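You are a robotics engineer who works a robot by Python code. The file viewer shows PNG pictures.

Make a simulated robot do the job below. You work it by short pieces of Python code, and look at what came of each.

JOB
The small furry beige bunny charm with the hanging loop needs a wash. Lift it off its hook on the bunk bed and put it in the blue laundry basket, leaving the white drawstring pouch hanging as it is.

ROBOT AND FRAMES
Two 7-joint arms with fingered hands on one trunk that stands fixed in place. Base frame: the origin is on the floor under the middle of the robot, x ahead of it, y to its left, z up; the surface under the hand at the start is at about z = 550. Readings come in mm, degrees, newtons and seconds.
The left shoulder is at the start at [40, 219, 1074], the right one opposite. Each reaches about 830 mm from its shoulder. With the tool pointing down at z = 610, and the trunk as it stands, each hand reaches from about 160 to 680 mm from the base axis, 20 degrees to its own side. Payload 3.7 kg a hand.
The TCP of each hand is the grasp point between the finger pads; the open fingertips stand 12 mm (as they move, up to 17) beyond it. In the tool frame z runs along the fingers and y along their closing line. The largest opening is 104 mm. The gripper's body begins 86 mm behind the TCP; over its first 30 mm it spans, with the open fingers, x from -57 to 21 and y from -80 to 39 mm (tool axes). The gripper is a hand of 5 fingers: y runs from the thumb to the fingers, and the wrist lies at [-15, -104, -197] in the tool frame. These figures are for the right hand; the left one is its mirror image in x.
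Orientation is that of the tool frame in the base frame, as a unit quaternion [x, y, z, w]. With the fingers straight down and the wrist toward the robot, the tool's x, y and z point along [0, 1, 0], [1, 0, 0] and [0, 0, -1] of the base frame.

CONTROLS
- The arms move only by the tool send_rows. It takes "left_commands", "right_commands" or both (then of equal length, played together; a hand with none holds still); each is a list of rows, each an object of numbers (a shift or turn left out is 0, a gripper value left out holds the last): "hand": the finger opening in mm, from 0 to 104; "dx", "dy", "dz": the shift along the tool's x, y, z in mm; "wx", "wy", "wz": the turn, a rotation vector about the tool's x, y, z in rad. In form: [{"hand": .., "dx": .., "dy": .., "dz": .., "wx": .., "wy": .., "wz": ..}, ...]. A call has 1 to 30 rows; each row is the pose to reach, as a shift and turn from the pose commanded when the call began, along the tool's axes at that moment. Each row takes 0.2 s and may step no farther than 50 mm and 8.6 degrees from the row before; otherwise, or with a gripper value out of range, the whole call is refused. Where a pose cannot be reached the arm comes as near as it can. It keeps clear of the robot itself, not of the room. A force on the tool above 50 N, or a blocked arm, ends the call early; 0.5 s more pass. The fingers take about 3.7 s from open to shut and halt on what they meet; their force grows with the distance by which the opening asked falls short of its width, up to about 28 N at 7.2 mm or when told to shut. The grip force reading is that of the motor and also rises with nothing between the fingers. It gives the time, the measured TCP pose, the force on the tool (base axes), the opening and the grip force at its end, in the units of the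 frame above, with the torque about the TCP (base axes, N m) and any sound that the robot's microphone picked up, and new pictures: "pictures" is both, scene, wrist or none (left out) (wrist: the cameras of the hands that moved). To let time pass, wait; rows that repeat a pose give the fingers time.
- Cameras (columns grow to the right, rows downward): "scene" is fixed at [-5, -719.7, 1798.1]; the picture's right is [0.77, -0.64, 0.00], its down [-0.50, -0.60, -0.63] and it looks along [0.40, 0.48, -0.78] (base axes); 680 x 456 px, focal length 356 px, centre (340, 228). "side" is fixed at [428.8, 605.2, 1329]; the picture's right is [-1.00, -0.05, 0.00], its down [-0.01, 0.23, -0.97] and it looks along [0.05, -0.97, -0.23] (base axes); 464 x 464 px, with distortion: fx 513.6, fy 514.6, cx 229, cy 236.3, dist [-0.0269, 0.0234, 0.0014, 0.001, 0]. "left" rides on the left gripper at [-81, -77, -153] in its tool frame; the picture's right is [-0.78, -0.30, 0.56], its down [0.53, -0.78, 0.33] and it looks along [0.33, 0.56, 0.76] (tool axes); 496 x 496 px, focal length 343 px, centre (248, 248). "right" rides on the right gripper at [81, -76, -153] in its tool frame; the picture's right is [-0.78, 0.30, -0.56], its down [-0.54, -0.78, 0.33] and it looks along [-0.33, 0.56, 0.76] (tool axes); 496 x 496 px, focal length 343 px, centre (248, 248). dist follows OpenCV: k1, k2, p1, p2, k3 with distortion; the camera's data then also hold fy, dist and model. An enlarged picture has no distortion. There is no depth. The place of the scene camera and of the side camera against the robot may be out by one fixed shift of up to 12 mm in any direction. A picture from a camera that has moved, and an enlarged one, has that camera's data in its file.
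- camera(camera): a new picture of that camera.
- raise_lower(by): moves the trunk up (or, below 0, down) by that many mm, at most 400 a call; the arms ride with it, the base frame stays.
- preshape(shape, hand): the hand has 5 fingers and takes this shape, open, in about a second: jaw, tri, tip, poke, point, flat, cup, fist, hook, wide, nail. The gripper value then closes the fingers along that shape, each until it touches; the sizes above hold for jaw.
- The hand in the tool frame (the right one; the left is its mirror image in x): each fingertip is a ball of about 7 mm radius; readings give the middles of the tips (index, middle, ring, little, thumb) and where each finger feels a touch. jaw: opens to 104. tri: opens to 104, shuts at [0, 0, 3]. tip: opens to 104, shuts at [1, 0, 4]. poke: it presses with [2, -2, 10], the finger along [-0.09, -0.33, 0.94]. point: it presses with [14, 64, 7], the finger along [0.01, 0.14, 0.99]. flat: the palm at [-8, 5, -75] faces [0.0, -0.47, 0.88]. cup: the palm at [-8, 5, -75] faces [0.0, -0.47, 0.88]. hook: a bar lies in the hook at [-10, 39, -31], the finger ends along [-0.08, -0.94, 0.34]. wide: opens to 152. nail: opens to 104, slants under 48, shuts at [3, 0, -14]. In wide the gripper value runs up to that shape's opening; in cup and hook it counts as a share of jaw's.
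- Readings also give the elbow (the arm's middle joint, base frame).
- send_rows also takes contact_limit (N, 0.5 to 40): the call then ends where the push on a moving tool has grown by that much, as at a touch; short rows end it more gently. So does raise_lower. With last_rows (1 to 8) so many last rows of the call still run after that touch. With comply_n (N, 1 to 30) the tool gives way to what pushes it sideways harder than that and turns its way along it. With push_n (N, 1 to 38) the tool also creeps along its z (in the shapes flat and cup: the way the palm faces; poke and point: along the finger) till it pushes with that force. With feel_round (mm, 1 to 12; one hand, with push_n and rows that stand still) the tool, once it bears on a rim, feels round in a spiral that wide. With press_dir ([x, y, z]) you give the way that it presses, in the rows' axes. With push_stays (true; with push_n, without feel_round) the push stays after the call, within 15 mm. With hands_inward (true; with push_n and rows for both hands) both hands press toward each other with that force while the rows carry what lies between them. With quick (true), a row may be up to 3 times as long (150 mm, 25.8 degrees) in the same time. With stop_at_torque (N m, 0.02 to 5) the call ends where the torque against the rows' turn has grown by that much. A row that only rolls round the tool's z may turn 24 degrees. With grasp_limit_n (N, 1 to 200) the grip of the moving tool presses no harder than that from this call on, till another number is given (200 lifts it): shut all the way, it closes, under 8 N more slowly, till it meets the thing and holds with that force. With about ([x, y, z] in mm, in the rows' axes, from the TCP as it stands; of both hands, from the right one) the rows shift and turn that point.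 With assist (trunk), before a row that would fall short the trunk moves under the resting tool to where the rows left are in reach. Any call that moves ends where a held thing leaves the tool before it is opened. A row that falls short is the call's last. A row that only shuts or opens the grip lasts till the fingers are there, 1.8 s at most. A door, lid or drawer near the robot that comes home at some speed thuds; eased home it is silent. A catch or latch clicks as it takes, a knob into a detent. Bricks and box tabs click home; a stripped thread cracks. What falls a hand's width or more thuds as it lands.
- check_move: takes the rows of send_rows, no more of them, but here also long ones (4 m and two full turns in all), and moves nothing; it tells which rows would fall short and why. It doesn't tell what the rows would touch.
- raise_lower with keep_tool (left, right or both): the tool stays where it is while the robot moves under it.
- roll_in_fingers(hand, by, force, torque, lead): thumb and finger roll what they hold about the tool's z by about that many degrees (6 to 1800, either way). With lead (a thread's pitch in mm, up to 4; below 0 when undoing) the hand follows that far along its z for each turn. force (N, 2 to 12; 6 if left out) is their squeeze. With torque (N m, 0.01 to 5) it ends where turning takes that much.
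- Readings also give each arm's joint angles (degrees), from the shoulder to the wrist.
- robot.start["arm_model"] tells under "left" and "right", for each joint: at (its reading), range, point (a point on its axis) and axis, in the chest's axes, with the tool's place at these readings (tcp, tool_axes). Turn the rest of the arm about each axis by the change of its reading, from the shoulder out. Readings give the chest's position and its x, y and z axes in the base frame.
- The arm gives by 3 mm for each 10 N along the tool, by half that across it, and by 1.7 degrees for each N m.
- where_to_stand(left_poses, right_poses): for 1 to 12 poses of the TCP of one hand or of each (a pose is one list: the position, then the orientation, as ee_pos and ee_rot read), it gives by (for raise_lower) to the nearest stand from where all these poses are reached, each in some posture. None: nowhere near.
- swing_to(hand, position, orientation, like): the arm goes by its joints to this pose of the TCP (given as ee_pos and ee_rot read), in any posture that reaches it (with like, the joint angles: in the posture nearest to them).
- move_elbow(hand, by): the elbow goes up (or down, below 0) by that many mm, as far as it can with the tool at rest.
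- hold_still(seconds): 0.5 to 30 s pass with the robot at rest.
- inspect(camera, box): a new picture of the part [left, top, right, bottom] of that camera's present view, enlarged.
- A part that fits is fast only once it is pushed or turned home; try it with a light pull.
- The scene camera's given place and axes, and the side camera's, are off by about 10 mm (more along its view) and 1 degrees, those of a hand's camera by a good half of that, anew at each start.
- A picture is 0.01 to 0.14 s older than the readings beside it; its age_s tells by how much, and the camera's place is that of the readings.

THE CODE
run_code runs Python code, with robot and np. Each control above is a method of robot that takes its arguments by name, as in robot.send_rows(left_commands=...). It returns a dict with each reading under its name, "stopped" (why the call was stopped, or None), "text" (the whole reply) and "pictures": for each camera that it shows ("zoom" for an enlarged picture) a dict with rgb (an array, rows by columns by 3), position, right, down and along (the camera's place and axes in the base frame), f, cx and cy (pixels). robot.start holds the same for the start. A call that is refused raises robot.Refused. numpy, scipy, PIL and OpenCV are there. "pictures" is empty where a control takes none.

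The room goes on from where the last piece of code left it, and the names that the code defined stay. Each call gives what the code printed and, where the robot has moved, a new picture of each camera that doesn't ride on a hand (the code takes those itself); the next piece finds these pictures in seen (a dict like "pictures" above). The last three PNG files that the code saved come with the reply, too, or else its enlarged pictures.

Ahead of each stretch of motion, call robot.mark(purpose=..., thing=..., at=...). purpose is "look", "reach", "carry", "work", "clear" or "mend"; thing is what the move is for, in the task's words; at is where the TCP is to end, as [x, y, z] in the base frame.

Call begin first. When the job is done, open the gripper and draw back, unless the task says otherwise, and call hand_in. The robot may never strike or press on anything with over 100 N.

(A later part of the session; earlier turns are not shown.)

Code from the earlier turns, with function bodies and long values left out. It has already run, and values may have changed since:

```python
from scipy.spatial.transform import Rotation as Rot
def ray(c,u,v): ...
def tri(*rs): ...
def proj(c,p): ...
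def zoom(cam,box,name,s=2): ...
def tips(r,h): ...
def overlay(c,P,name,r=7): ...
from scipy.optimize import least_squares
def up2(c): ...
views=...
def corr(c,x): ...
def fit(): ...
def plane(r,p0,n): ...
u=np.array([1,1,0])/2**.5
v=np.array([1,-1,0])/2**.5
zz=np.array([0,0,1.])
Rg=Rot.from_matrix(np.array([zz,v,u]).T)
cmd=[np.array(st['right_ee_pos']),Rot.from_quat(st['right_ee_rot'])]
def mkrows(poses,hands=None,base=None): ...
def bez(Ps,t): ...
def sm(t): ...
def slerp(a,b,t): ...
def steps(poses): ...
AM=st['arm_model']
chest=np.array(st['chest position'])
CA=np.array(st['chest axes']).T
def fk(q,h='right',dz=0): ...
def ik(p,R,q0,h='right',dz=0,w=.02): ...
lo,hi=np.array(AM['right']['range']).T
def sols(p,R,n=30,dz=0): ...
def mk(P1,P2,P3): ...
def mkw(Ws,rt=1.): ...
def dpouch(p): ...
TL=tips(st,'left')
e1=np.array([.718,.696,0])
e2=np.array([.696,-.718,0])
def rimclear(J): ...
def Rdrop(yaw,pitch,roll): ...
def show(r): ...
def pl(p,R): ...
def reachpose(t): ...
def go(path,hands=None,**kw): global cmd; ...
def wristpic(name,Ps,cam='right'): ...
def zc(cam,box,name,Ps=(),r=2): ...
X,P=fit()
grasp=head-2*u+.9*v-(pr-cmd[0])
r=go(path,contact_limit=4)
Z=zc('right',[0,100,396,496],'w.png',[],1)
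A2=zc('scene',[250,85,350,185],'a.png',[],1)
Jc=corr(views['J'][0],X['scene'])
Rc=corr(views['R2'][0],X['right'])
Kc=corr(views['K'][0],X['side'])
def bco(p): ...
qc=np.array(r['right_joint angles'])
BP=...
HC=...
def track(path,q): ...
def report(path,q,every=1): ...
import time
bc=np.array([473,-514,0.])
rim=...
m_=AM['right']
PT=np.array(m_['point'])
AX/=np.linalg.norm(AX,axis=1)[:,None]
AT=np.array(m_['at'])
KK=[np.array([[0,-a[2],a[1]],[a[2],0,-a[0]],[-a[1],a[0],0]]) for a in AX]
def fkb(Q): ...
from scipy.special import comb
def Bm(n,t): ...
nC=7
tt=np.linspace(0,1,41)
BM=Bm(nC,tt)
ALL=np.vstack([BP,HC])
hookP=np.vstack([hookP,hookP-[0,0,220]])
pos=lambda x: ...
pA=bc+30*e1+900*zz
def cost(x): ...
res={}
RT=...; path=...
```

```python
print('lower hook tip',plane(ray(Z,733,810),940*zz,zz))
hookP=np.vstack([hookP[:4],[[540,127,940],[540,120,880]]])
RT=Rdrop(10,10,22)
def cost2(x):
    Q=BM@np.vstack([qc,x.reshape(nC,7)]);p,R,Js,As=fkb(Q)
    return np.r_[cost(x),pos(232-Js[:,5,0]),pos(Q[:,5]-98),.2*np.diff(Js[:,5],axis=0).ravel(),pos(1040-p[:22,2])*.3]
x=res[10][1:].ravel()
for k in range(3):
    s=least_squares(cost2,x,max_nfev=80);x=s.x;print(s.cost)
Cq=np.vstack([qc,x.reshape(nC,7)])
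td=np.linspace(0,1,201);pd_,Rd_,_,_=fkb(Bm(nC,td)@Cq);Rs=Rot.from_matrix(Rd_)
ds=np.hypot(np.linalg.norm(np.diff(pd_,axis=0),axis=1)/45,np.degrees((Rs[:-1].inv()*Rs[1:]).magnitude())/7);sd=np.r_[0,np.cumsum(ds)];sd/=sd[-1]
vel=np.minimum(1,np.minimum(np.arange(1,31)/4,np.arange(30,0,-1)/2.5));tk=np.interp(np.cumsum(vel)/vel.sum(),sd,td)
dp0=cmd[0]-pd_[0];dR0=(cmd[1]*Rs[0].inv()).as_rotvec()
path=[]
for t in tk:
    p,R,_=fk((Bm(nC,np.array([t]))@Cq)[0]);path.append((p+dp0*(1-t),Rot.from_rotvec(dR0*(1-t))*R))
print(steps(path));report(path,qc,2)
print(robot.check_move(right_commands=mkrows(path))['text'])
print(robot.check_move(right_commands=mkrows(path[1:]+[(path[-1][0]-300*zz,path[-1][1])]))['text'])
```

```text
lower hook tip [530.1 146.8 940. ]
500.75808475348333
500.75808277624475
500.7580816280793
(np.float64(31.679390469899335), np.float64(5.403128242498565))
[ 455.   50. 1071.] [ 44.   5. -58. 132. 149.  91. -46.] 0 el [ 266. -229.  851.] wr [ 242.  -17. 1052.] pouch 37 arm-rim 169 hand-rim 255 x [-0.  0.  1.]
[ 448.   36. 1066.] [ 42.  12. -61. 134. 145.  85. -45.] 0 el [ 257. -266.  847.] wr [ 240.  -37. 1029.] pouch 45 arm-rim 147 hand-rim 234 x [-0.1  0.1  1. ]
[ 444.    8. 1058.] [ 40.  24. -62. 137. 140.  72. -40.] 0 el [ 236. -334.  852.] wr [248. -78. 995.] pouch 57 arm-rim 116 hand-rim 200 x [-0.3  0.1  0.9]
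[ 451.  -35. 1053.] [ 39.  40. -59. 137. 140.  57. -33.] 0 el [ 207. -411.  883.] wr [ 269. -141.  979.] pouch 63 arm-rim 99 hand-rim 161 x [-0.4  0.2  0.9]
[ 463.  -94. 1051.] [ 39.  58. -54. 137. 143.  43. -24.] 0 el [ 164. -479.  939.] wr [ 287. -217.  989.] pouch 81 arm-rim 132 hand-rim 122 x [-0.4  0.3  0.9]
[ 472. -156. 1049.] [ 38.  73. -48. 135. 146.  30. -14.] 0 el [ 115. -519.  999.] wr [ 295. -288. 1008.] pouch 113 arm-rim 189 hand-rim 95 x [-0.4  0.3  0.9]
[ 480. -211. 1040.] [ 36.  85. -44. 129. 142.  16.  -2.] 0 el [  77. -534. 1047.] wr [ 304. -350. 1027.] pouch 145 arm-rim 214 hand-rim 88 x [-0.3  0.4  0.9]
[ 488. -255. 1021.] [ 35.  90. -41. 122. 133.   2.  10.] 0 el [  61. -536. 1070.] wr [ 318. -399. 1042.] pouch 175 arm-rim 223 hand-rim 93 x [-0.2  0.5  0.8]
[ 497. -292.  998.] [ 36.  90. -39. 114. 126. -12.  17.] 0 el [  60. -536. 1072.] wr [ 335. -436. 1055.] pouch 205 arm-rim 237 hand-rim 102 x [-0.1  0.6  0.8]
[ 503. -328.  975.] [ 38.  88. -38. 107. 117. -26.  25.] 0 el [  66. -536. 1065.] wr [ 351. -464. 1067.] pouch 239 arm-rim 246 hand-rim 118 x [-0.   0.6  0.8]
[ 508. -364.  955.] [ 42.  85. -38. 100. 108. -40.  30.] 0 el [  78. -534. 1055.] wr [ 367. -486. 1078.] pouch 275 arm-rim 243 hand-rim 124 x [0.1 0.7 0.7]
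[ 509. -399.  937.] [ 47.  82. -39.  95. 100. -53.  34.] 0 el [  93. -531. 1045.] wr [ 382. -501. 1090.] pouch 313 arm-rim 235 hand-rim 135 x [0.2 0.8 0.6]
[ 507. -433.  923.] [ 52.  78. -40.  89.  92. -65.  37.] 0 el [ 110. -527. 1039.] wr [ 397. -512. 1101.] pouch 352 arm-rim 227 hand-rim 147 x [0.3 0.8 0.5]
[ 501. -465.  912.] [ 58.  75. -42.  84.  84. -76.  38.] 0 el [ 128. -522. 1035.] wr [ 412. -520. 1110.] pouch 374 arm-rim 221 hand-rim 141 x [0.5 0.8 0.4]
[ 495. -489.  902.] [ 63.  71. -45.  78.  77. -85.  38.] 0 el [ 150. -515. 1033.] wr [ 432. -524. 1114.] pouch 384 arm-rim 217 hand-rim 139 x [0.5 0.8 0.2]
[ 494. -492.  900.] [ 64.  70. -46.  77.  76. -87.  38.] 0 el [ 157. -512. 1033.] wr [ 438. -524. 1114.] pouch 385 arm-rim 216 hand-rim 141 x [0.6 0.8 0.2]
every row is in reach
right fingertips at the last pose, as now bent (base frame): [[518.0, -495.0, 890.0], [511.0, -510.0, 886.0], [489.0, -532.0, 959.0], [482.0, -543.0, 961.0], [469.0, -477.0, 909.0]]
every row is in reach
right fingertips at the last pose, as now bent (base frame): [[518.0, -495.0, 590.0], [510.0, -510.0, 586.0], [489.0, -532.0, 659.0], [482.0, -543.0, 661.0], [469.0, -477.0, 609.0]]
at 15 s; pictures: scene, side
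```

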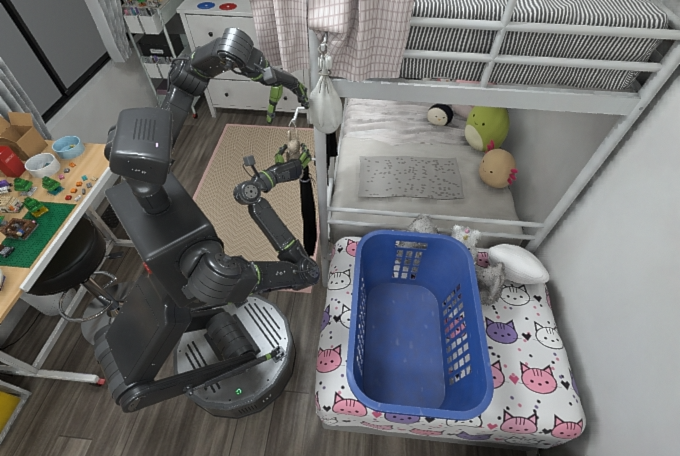

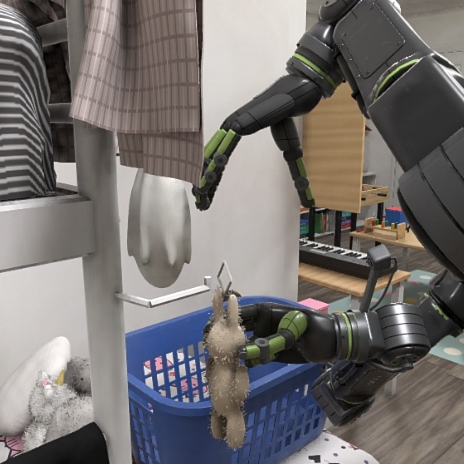

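```python
el=np.array(r['right_elbow'])
_=zc('scene',[230,200,380,330],'a.png',[el],60);_=zc('side',[260,270,450,460],'b.png',[el],60)
```

```text
at 15 s; pictures: a.png, b.png
```

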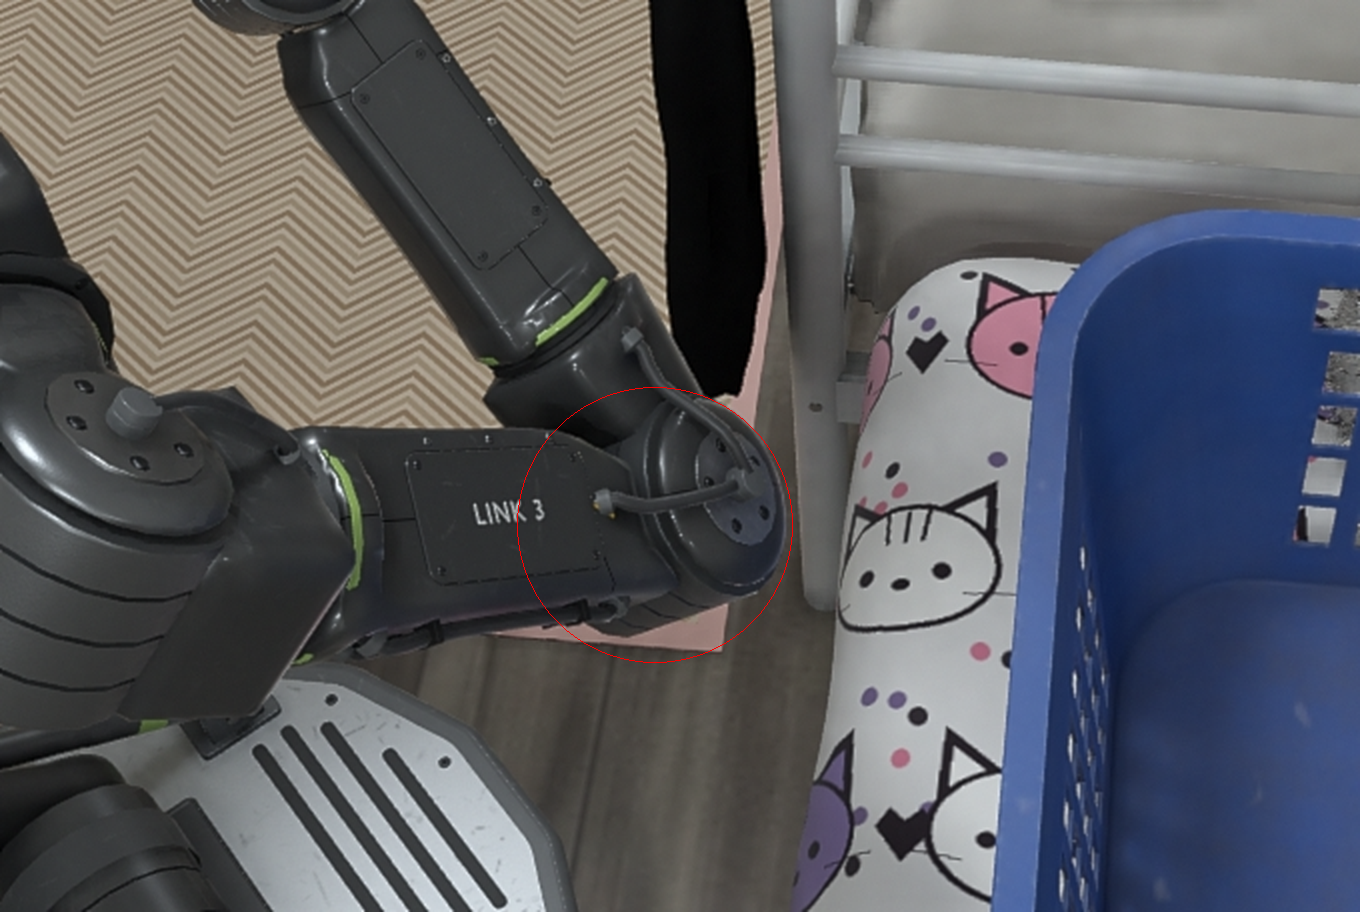

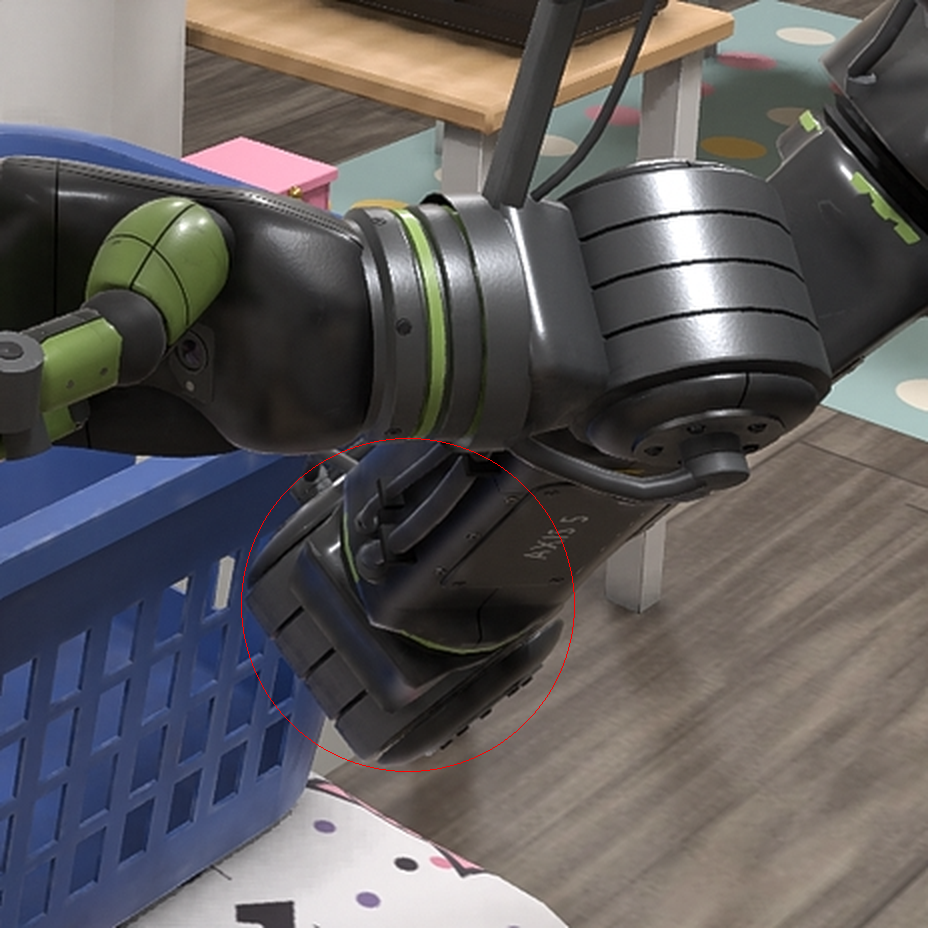

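```python
robot.mark(purpose='carry',thing='bunny charm',at=[494,-492,600])
r=go(path,hands=32)
W=wristpic('w.png',[])
A3=zc('scene',[310,200,540,430],'a.png',[])
B3=zc('side',[110,220,354,464],'b.png',[])
```

```text
None {'time': 22.4, 'left_ee_pos': [426.9, 13.3, 1231.7], 'right_ee_pos': [493.4, -489.1, 900.1], 'right_ee_rot': [0.859, 0.47, 0.001, -0.203], 'right_ft_force': [0.4, 0.1, 0.3], 'right_wrist_torque': [0.0, -0.05, 0.01], 'right_opening': 40.0, 'right_gripper_force': 9.9, 'right_shape': 'tri', 'right_fingertips': [[8.8, 24.4, 3.0], [-8.9, 25.6, 3.7], [-25.5, -4.7, -64.8], [-36.8, -4.2, -70.5], [-0.3, -27.3, 3.4]], 'right_touch': [[7.2, 20.7, 2.8], [-9.8, 21.6, 5.0], None, None, [-0.9, -22.0, 1.9]], 'right_joint angles': [62.7, 69.9, -43.8, 78.2, 75.0, -88.0, 38.6], 'right_elbow': [154.5, -512.6, 1032.9], "right joints allow a turn about the tool's z of": [90.0, -80.0], 'chest position': [0.7, -2.8, 1073.9]}
at 22 s; pictures: scene, side, w.png, a.png, b.png
```

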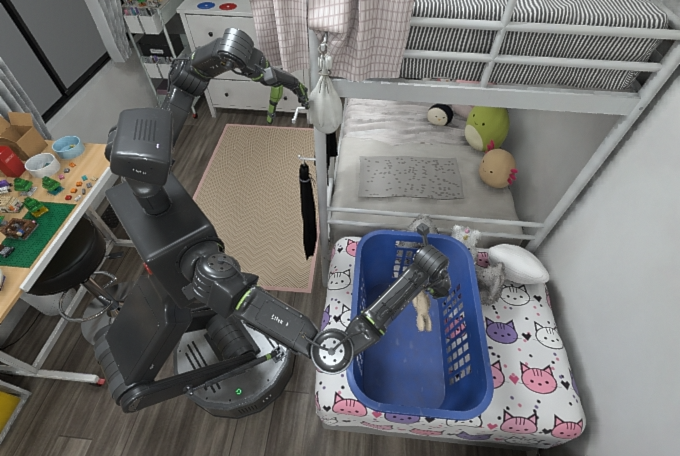

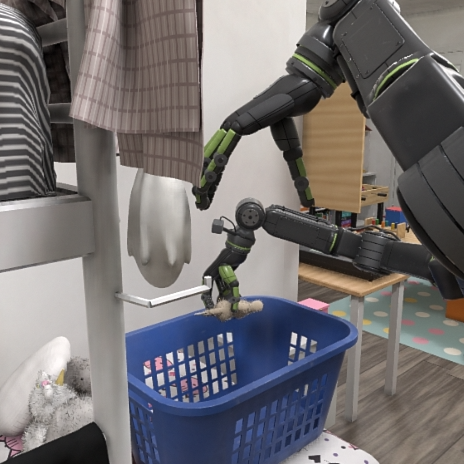

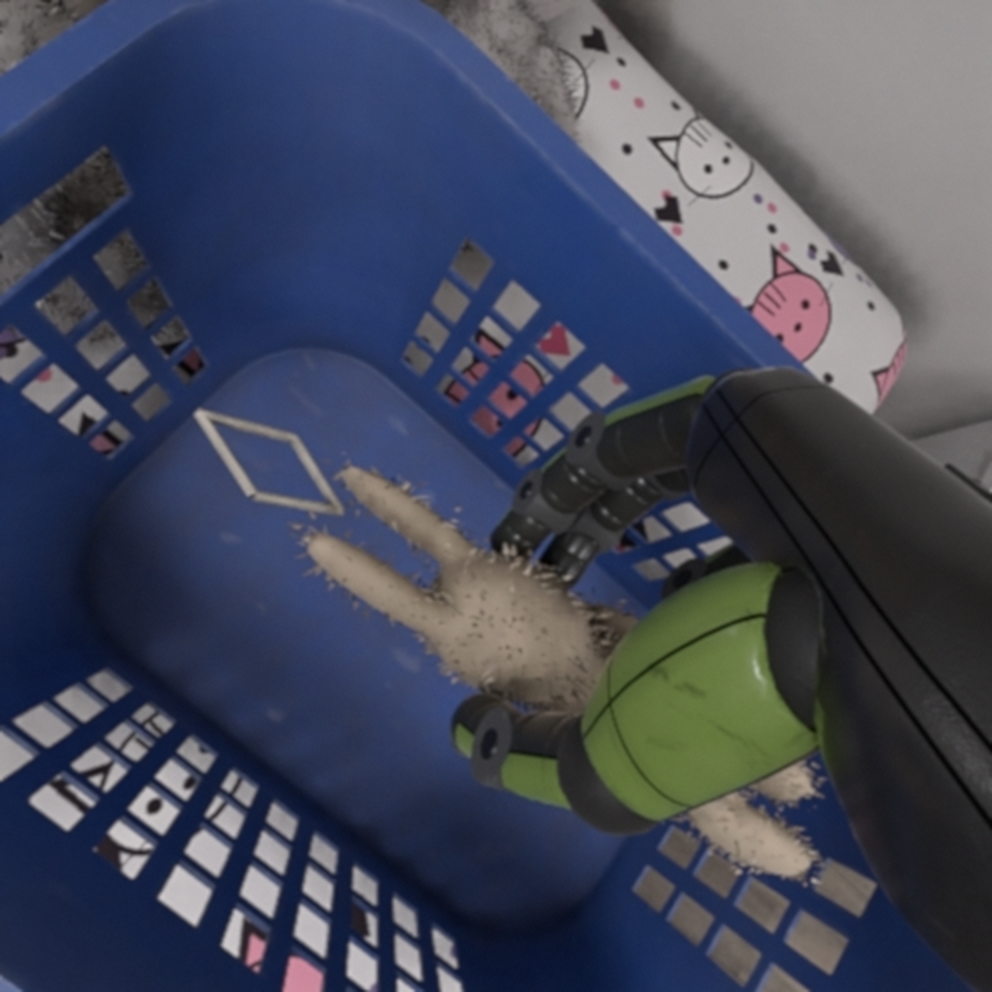

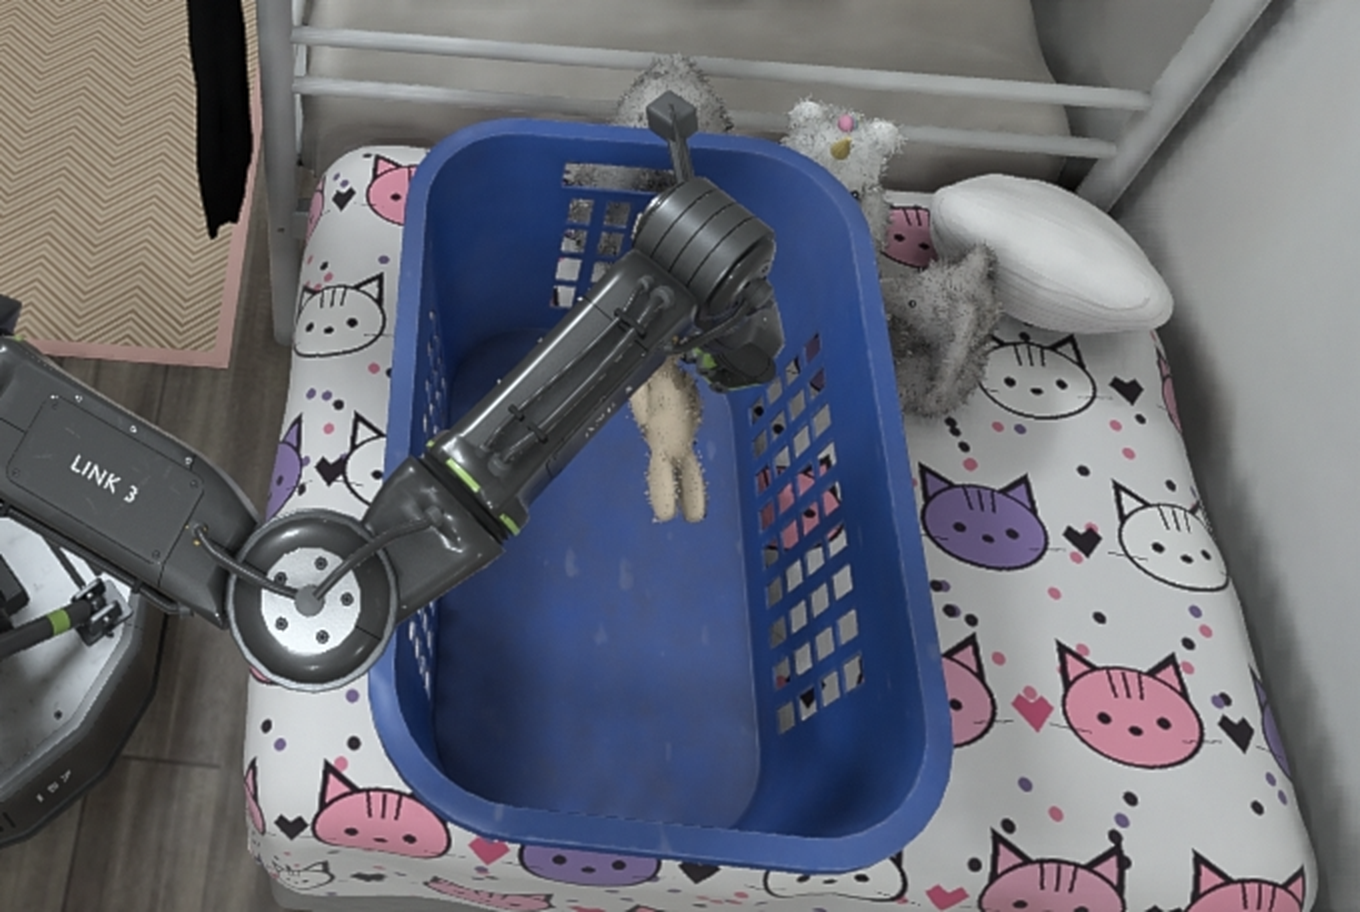

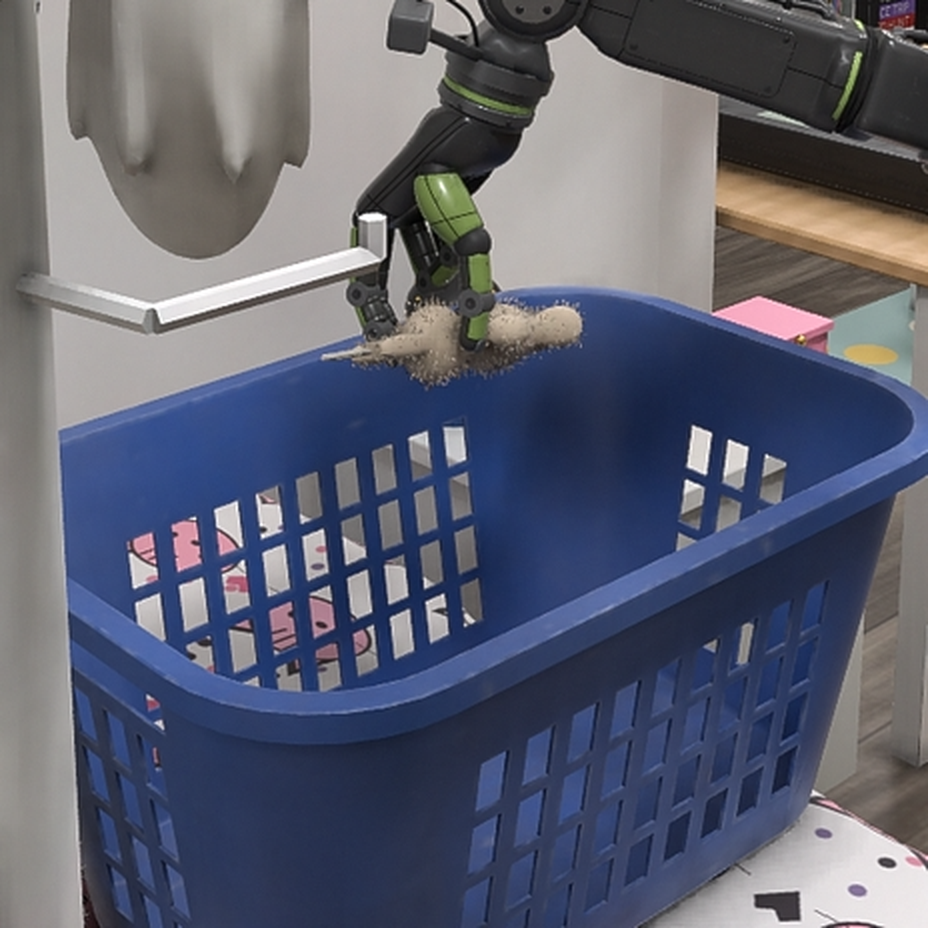

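```python
for a,b in (((547,368),(232,538)),((462,472),(276,713)),((563,540),(408,658)),((670,350),(305,400))):print(tri(ray(Jc,*a),ray(W,*b)))
qc=np.array(r['right_joint angles']);p0,R0=cmd
def desc(pT,RT,n=14):return [(p0+(pT-p0)*sm(i/n),slerp(R0,RT,sm(i/n))) for i in range(1,n+1)]
for a,b,ypr in ((30,0,(10,8,22)),(30,20,(10,8,22)),(30,-20,(10,8,22)),(0,10,(10,6,25)),(50,10,(10,6,25)),(30,10,(0,6,28)),(30,10,(20,6,28)),(10,20,(0,5,25))):
    pT=bc+a*e1+b*e2+600*zz;RT=Rdrop(*ypr);q,e=track(desc(pT,RT),qc)[-1];Jn=fk(q)[2]
    print(a,b,ypr,q.round(),round(e),Jn[3].round(),round(rimclear(Jn)),'low',(pT+RT.apply(BP))[:,2].min().round())
```

```text
(array([ 554.9, -385. ,  566.7]), [2.5, 2.5])
(array([ 431.5, -407.4,  561. ]), [2.7, 2.7])
(array([ 457.4, -502.8,  558.4]), [1.9, 1.9])
(array([ 653.2, -441.5,  567.8]), [1.6, 1.6])
30 0 (10, 8, 22) [ 41.  53. -52.  51.  71. -53.  28.] 0 [ 182. -462.  926.] 71 low 558.0
30 20 (10, 8, 22) [ 44.  49. -51.  41.  72. -53.  21.] 0 [ 203. -447.  924.] 74 low 558.0
30 -20 (10, 8, 22) [ 38.  56. -53.  59.  69. -52.  35.] 0 [ 166. -473.  930.] 68 low 558.0
0 10 (10, 6, 25) [ 43.  52. -51.  43.  73. -56.  20.] 0 [ 190. -459.  929.] 77 low 562.0
50 10 (10, 6, 25) [ 48.  45. -52.  38.  69. -57.  22.] 0 [ 222. -432.  924.] 75 low 562.0
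30 10 (0, 6, 28) [ 47.  47. -52.  38.  70. -60.  30.] 0 [ 215. -439.  926.] 78 low 561.0
30 10 (20, 6, 28) [ 51.  42. -51.  27.  74. -60.   2.] 0 [ 238. -421.  928.] 82 low 561.0
10 20 (0, 5, 25) [ 45.  49. -52.  41.  69. -57.  32.] 0 [ 203. -449.  928.] 78 low 564.0
at 22 s; pictures: none, as the robot has not moved
```

```python
pT=bc+10*e1+10*e2+602*zz;RT=Rdrop(10,6,25)
robot.mark(purpose='carry',thing='bunny charm',at=pT.round().tolist())
path=desc(pT,RT,16);print(steps(path));c=robot.check_move(right_commands=mkrows(path))['text'];print(c)
above=(p0.copy(),R0)
if c.startswith('every'):
    r=go(path)
    W=wristpic('w.png',[])
    A3=zc('scene',[310,200,540,430],'a.png',[])
    B3=zc('side',[110,220,374,464],'b.png',[])
```

```text
(np.float64(27.876092463276795), np.float64(0.6239437300192683))
every row is in reach
right fingertips at the last pose, as now bent (base frame): [[510.0, -516.0, 591.0], [500.0, -531.0, 588.0], [488.0, -551.0, 662.0], [482.0, -563.0, 666.0], [465.0, -499.0, 612.0]]
None {'time': 26.1, 'left_ee_pos': [426.7, 13.2, 1231.7], 'right_ee_pos': [487.1, -510.9, 602.5], 'right_ee_rot': [0.86, 0.461, -0.054, -0.215], 'right_ft_force': [0.4, -0.3, -0.5], 'right_wrist_torque': [0.02, -0.04, 0.01], 'right_opening': 38.7, 'right_gripper_force': 9.8, 'right_shape': 'tri', 'right_fingertips': [[8.8, 24.4, 3.0], [-8.9, 27.6, 3.9], [-25.5, -4.7, -64.8], [-36.8, -4.2, -70.5], [-0.3, -27.3, 3.4]], 'right_touch': [[7.9, 20.0, 2.5], [-10.3, 21.4, 3.7], None, None, [-1.3, -22.5, 2.9]], 'right_joint angles': [42.6, 51.7, -51.3, 46.1, 71.5, -56.9, 23.2], 'right_elbow': [189.7, -458.1, 927.8], "right joints allow a turn about the tool's z of": [50.0, -30.0], 'chest position': [1.1, -2.3, 1073.9]}
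at 26 s; pictures: scene, side, w.png, a.png, b.png
```

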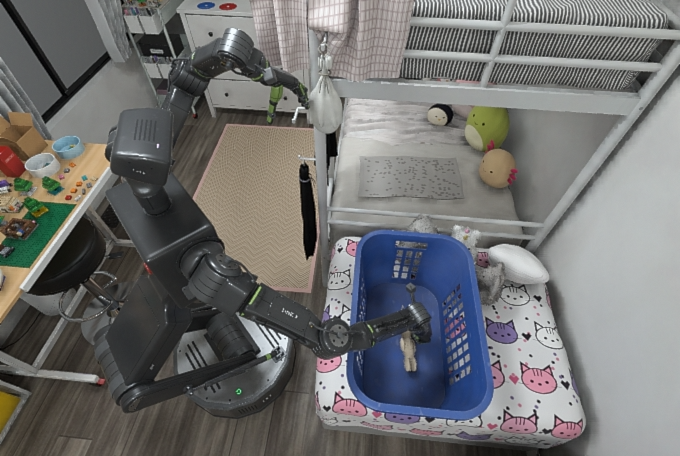

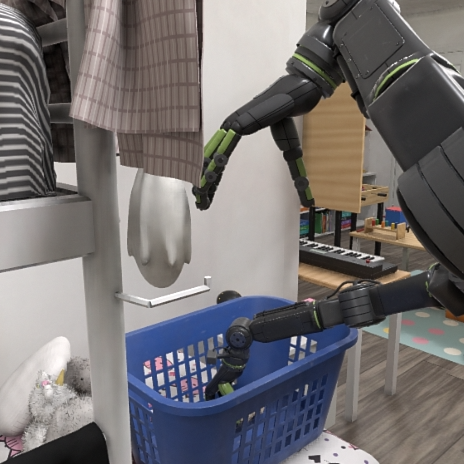

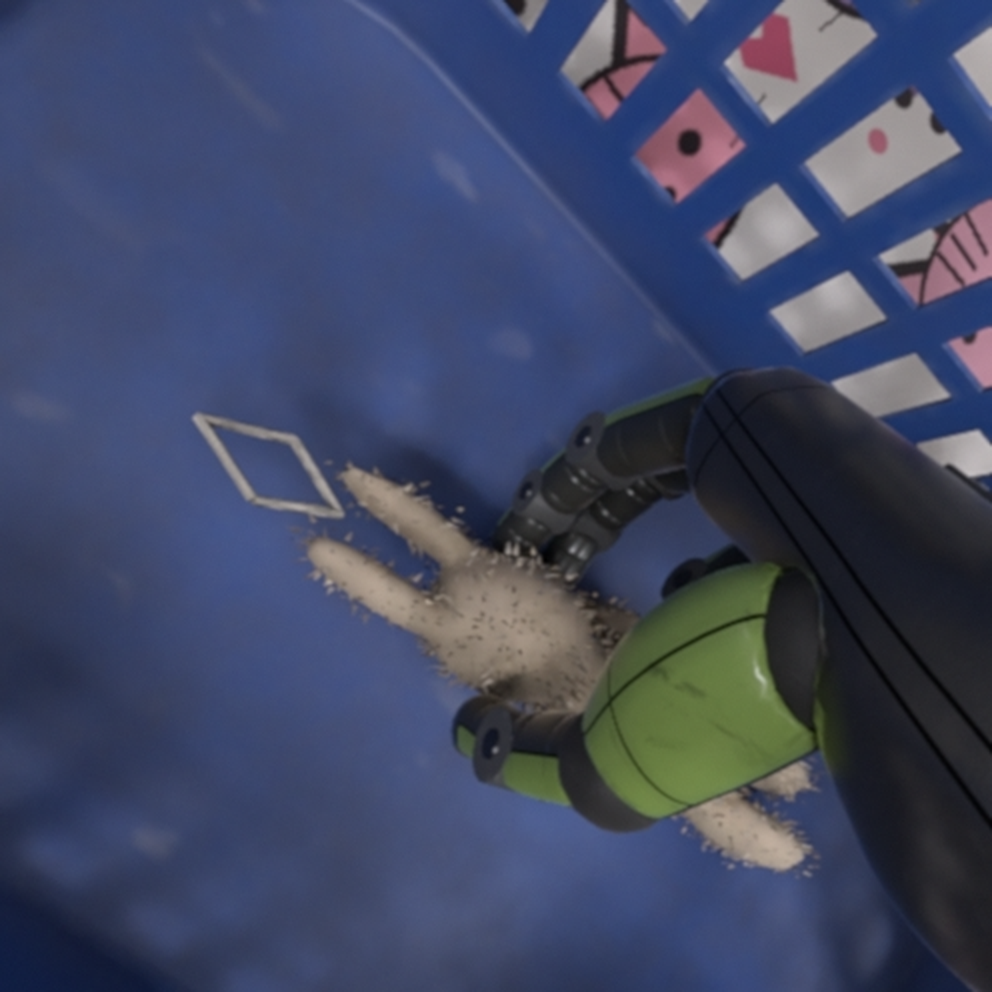

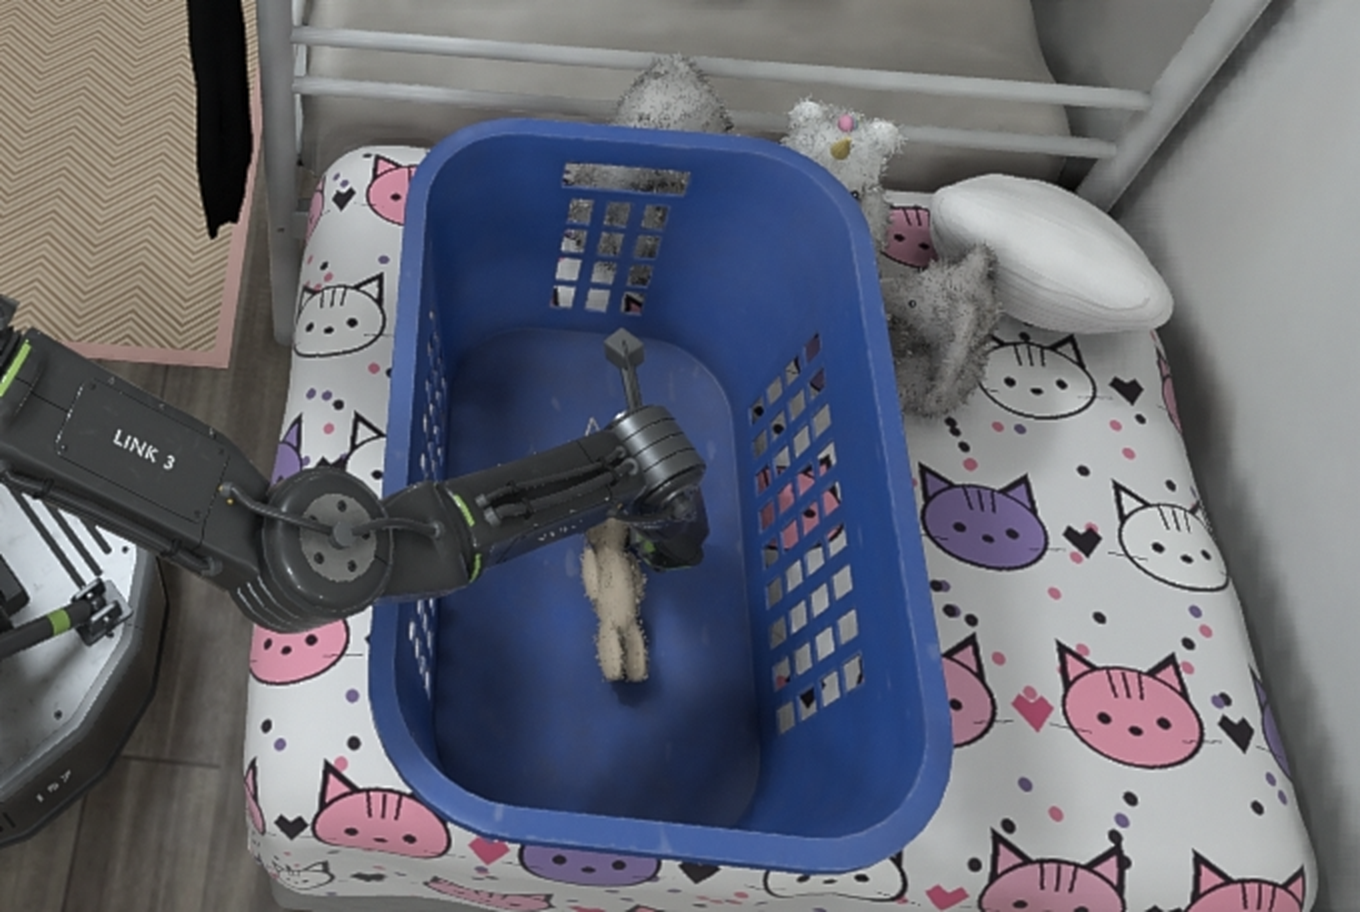

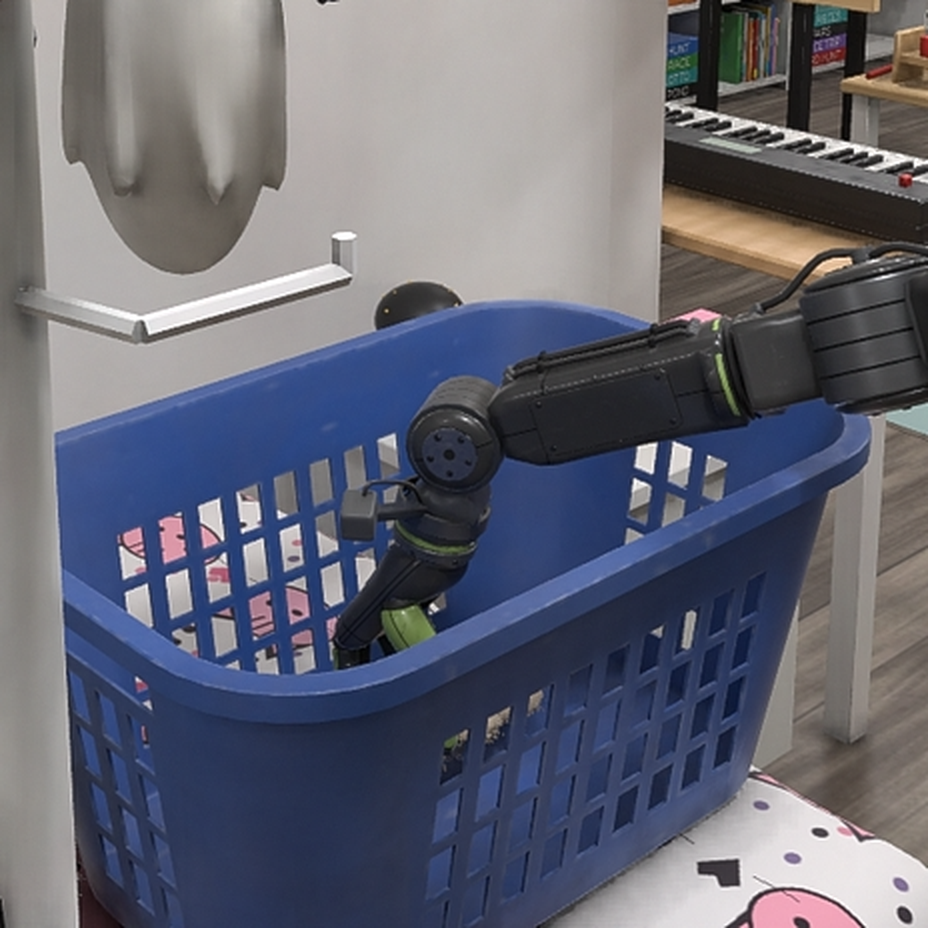

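```python
pE=np.array([470,-480,950.])
robot.mark(purpose='clear',thing='bunny charm',at=pE.tolist())
r=go([(pT,RT)],hands=86)
t_=r.get('right_touch')
if r['right_opening']>72 and (not t_ or all(x is None for x in t_)):
    p0,R0=cmd
    path=desc(pE,Rdrop(10,10,20),13);c=robot.check_move(right_commands=mkrows(path))['text'];print(steps(path),c)
    if c.startswith('every'):r=go(path,hands=100)
W=wristpic('w.png',[])
A3=zc('scene',[310,215,540,430],'a.png',[])
B3=zc('scene',[265,20,385,180],'b.png',[P['str1'],P['str2']])
```

```text
None {'time': 27.6, 'left_ee_pos': [426.7, 13.2, 1231.7], 'right_ee_pos': [486.9, -511.4, 602.0], 'right_ee_rot': [0.86, 0.461, -0.054, -0.215], 'right_ft_force': [-0.5, 0.7, -0.3], 'right_mean force': [-0.19, 0.48, -0.26], 'right_wrist_torque': [0.02, 0.01, 0.01], 'right_opening': 86.2, 'right_gripper_force': 0.1, 'right_shape': 'tri', 'right_fingertips': [[9.0, 50.5, 4.0], [-8.7, 49.7, 3.9], [-25.0, -6.8, -56.0], [-37.6, -7.7, -62.7], [0.3, -51.4, 3.3]], 'right_joint angles': [42.7, 51.6, -51.3, 45.9, 71.4, -56.8, 23.1], 'right_elbow': [189.7, -458.1, 927.8], "right joints allow a turn about the tool's z of": [50.0, -30.0], 'chest position': [1.1, -2.3, 1073.9]}
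(np.float64(40.316276039753966), np.float64(0.7372734535077207)) every row is in reach
right fingertips at the last pose, as now bent (base frame): [[514.0, -494.0, 933.0], [504.0, -509.0, 929.0], [460.0, -514.0, 1001.0], [454.0, -525.0, 1006.0], [428.0, -452.0, 966.0]]
None {'time': 30.6, 'left_ee_pos': [426.6, 13.1, 1231.7], 'right_ee_pos': [468.8, -479.0, 949.6], 'right_ee_rot': [0.864, 0.466, -0.003, -0.192], 'right_ft_force': [0.1, 0.0, -0.3], 'right_wrist_torque': [0.01, -0.06, 0.03], 'right_opening': 98.5, 'right_gripper_force': 0.0, 'right_shape': 'tri', 'right_fingertips': [[8.7, 55.0, 4.0], [-9.0, 56.3, 3.5], [-25.0, -6.8, -55.3], [-35.9, -8.0, -61.3], [0.4, -58.0, 2.6]], 'right_joint angles': [67.8, 72.6, -42.7, 85.2, 75.9, -95.8, 43.0], 'right_elbow': [143.4, -519.3, 1047.3], "right joints allow a turn about the tool's z of": [100.0, -90.0], 'chest position': [0.7, -2.4, 1073.8]}
at 31 s; pictures: scene, side, w.png, a.png, b.png
```

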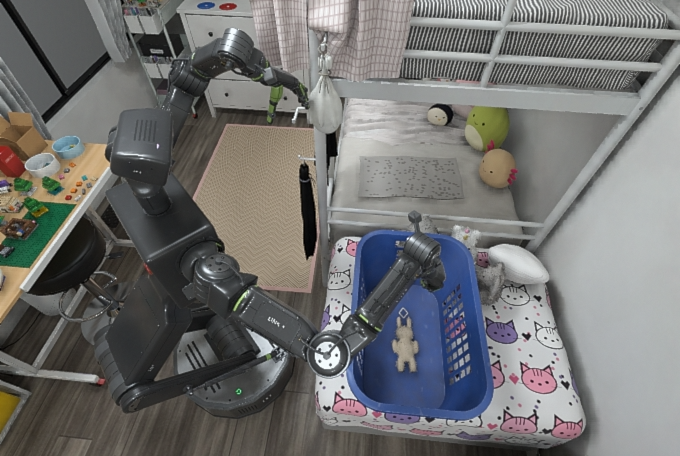

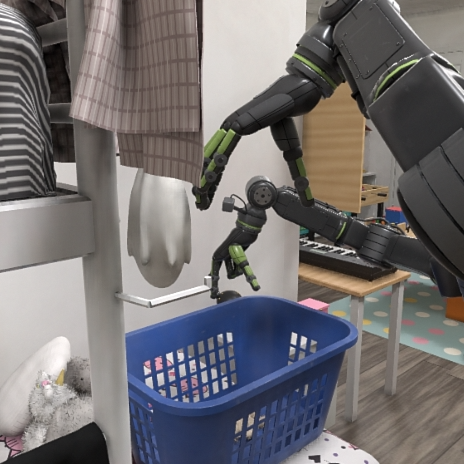

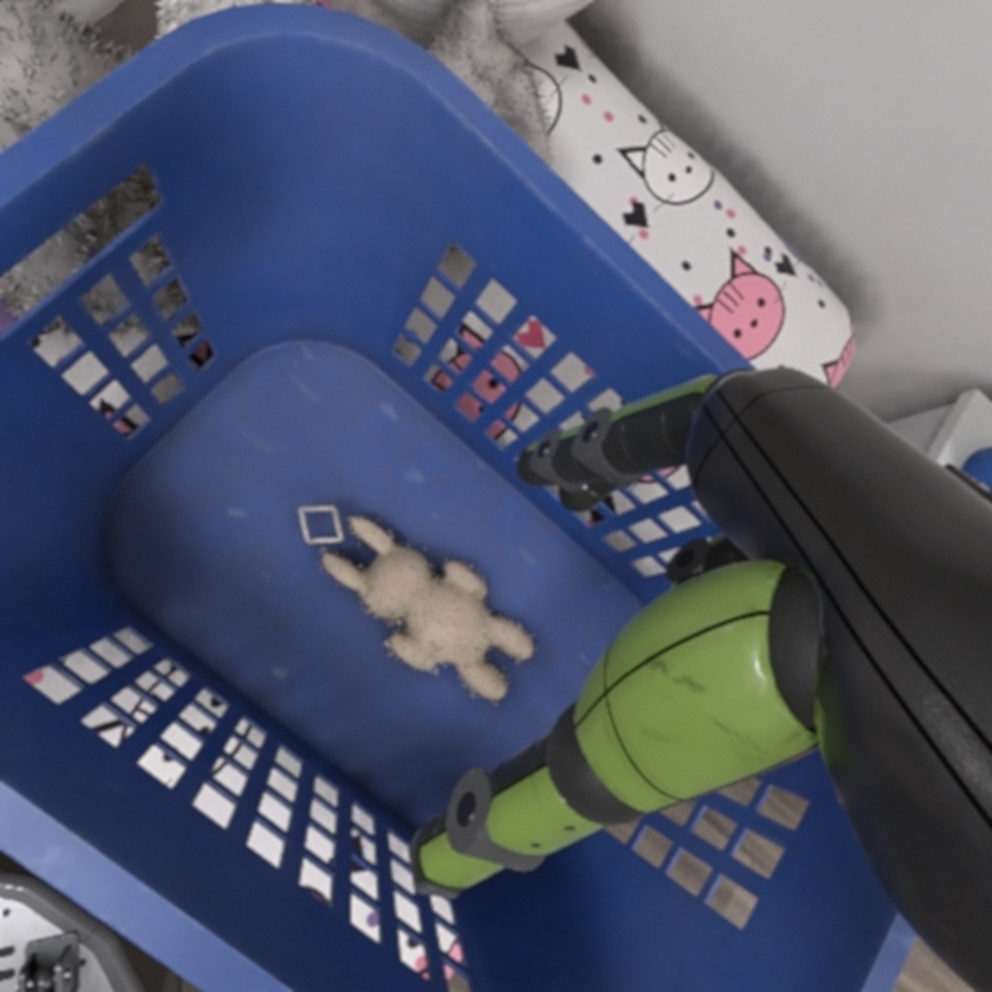

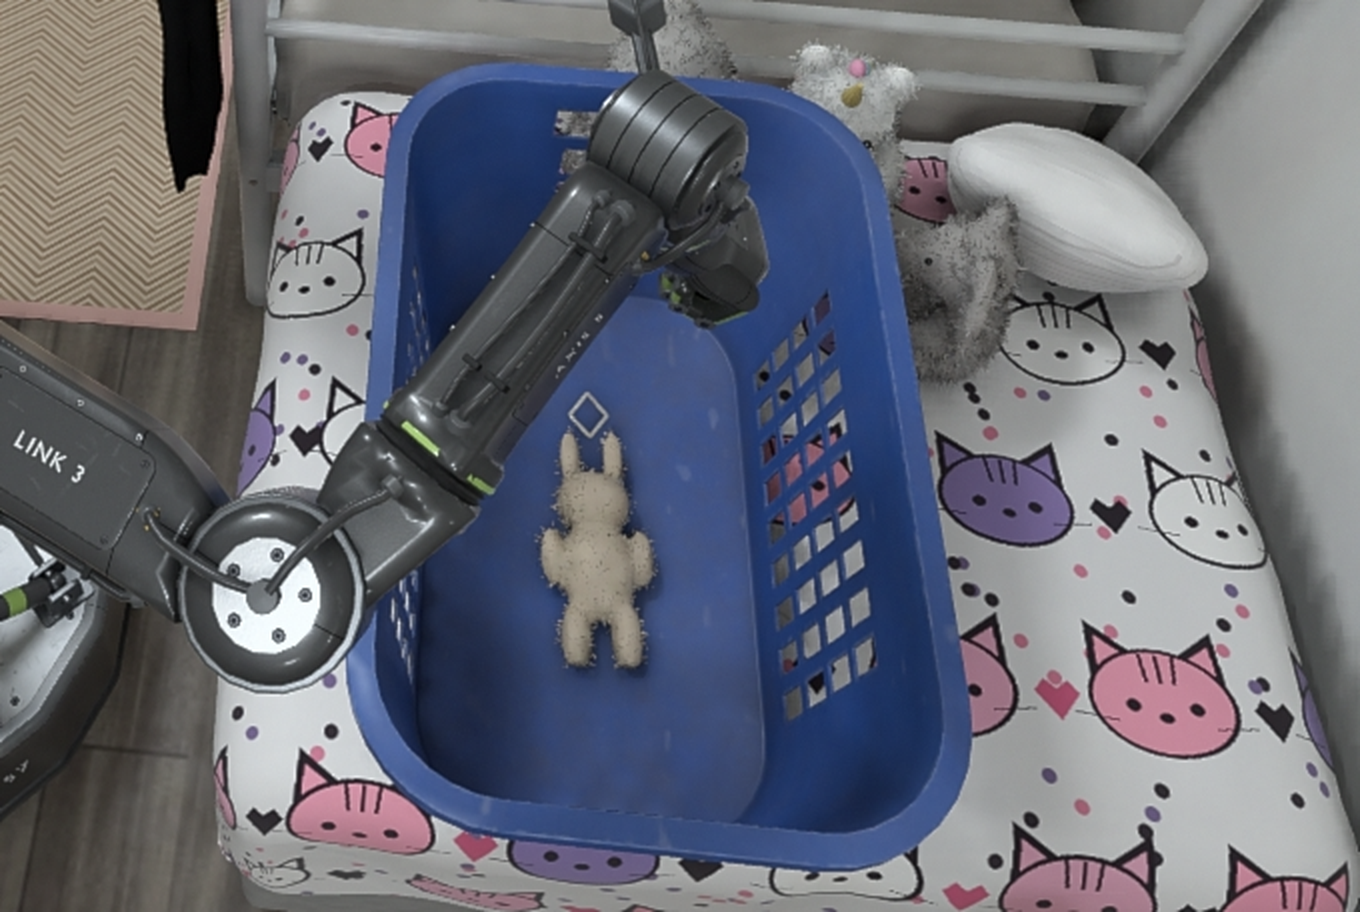

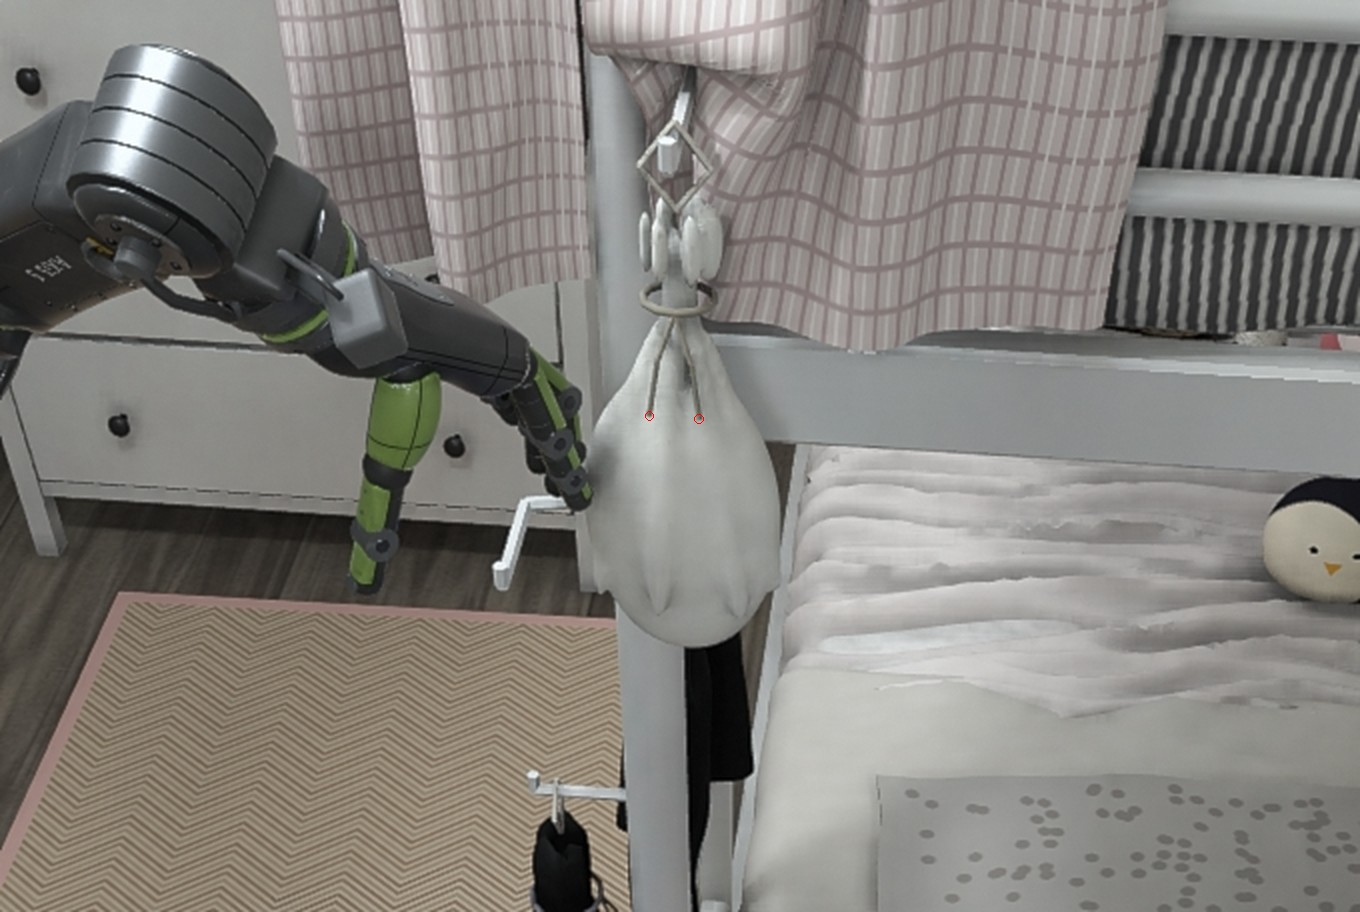

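Request:
hand_in()

```text
Handed in.
```

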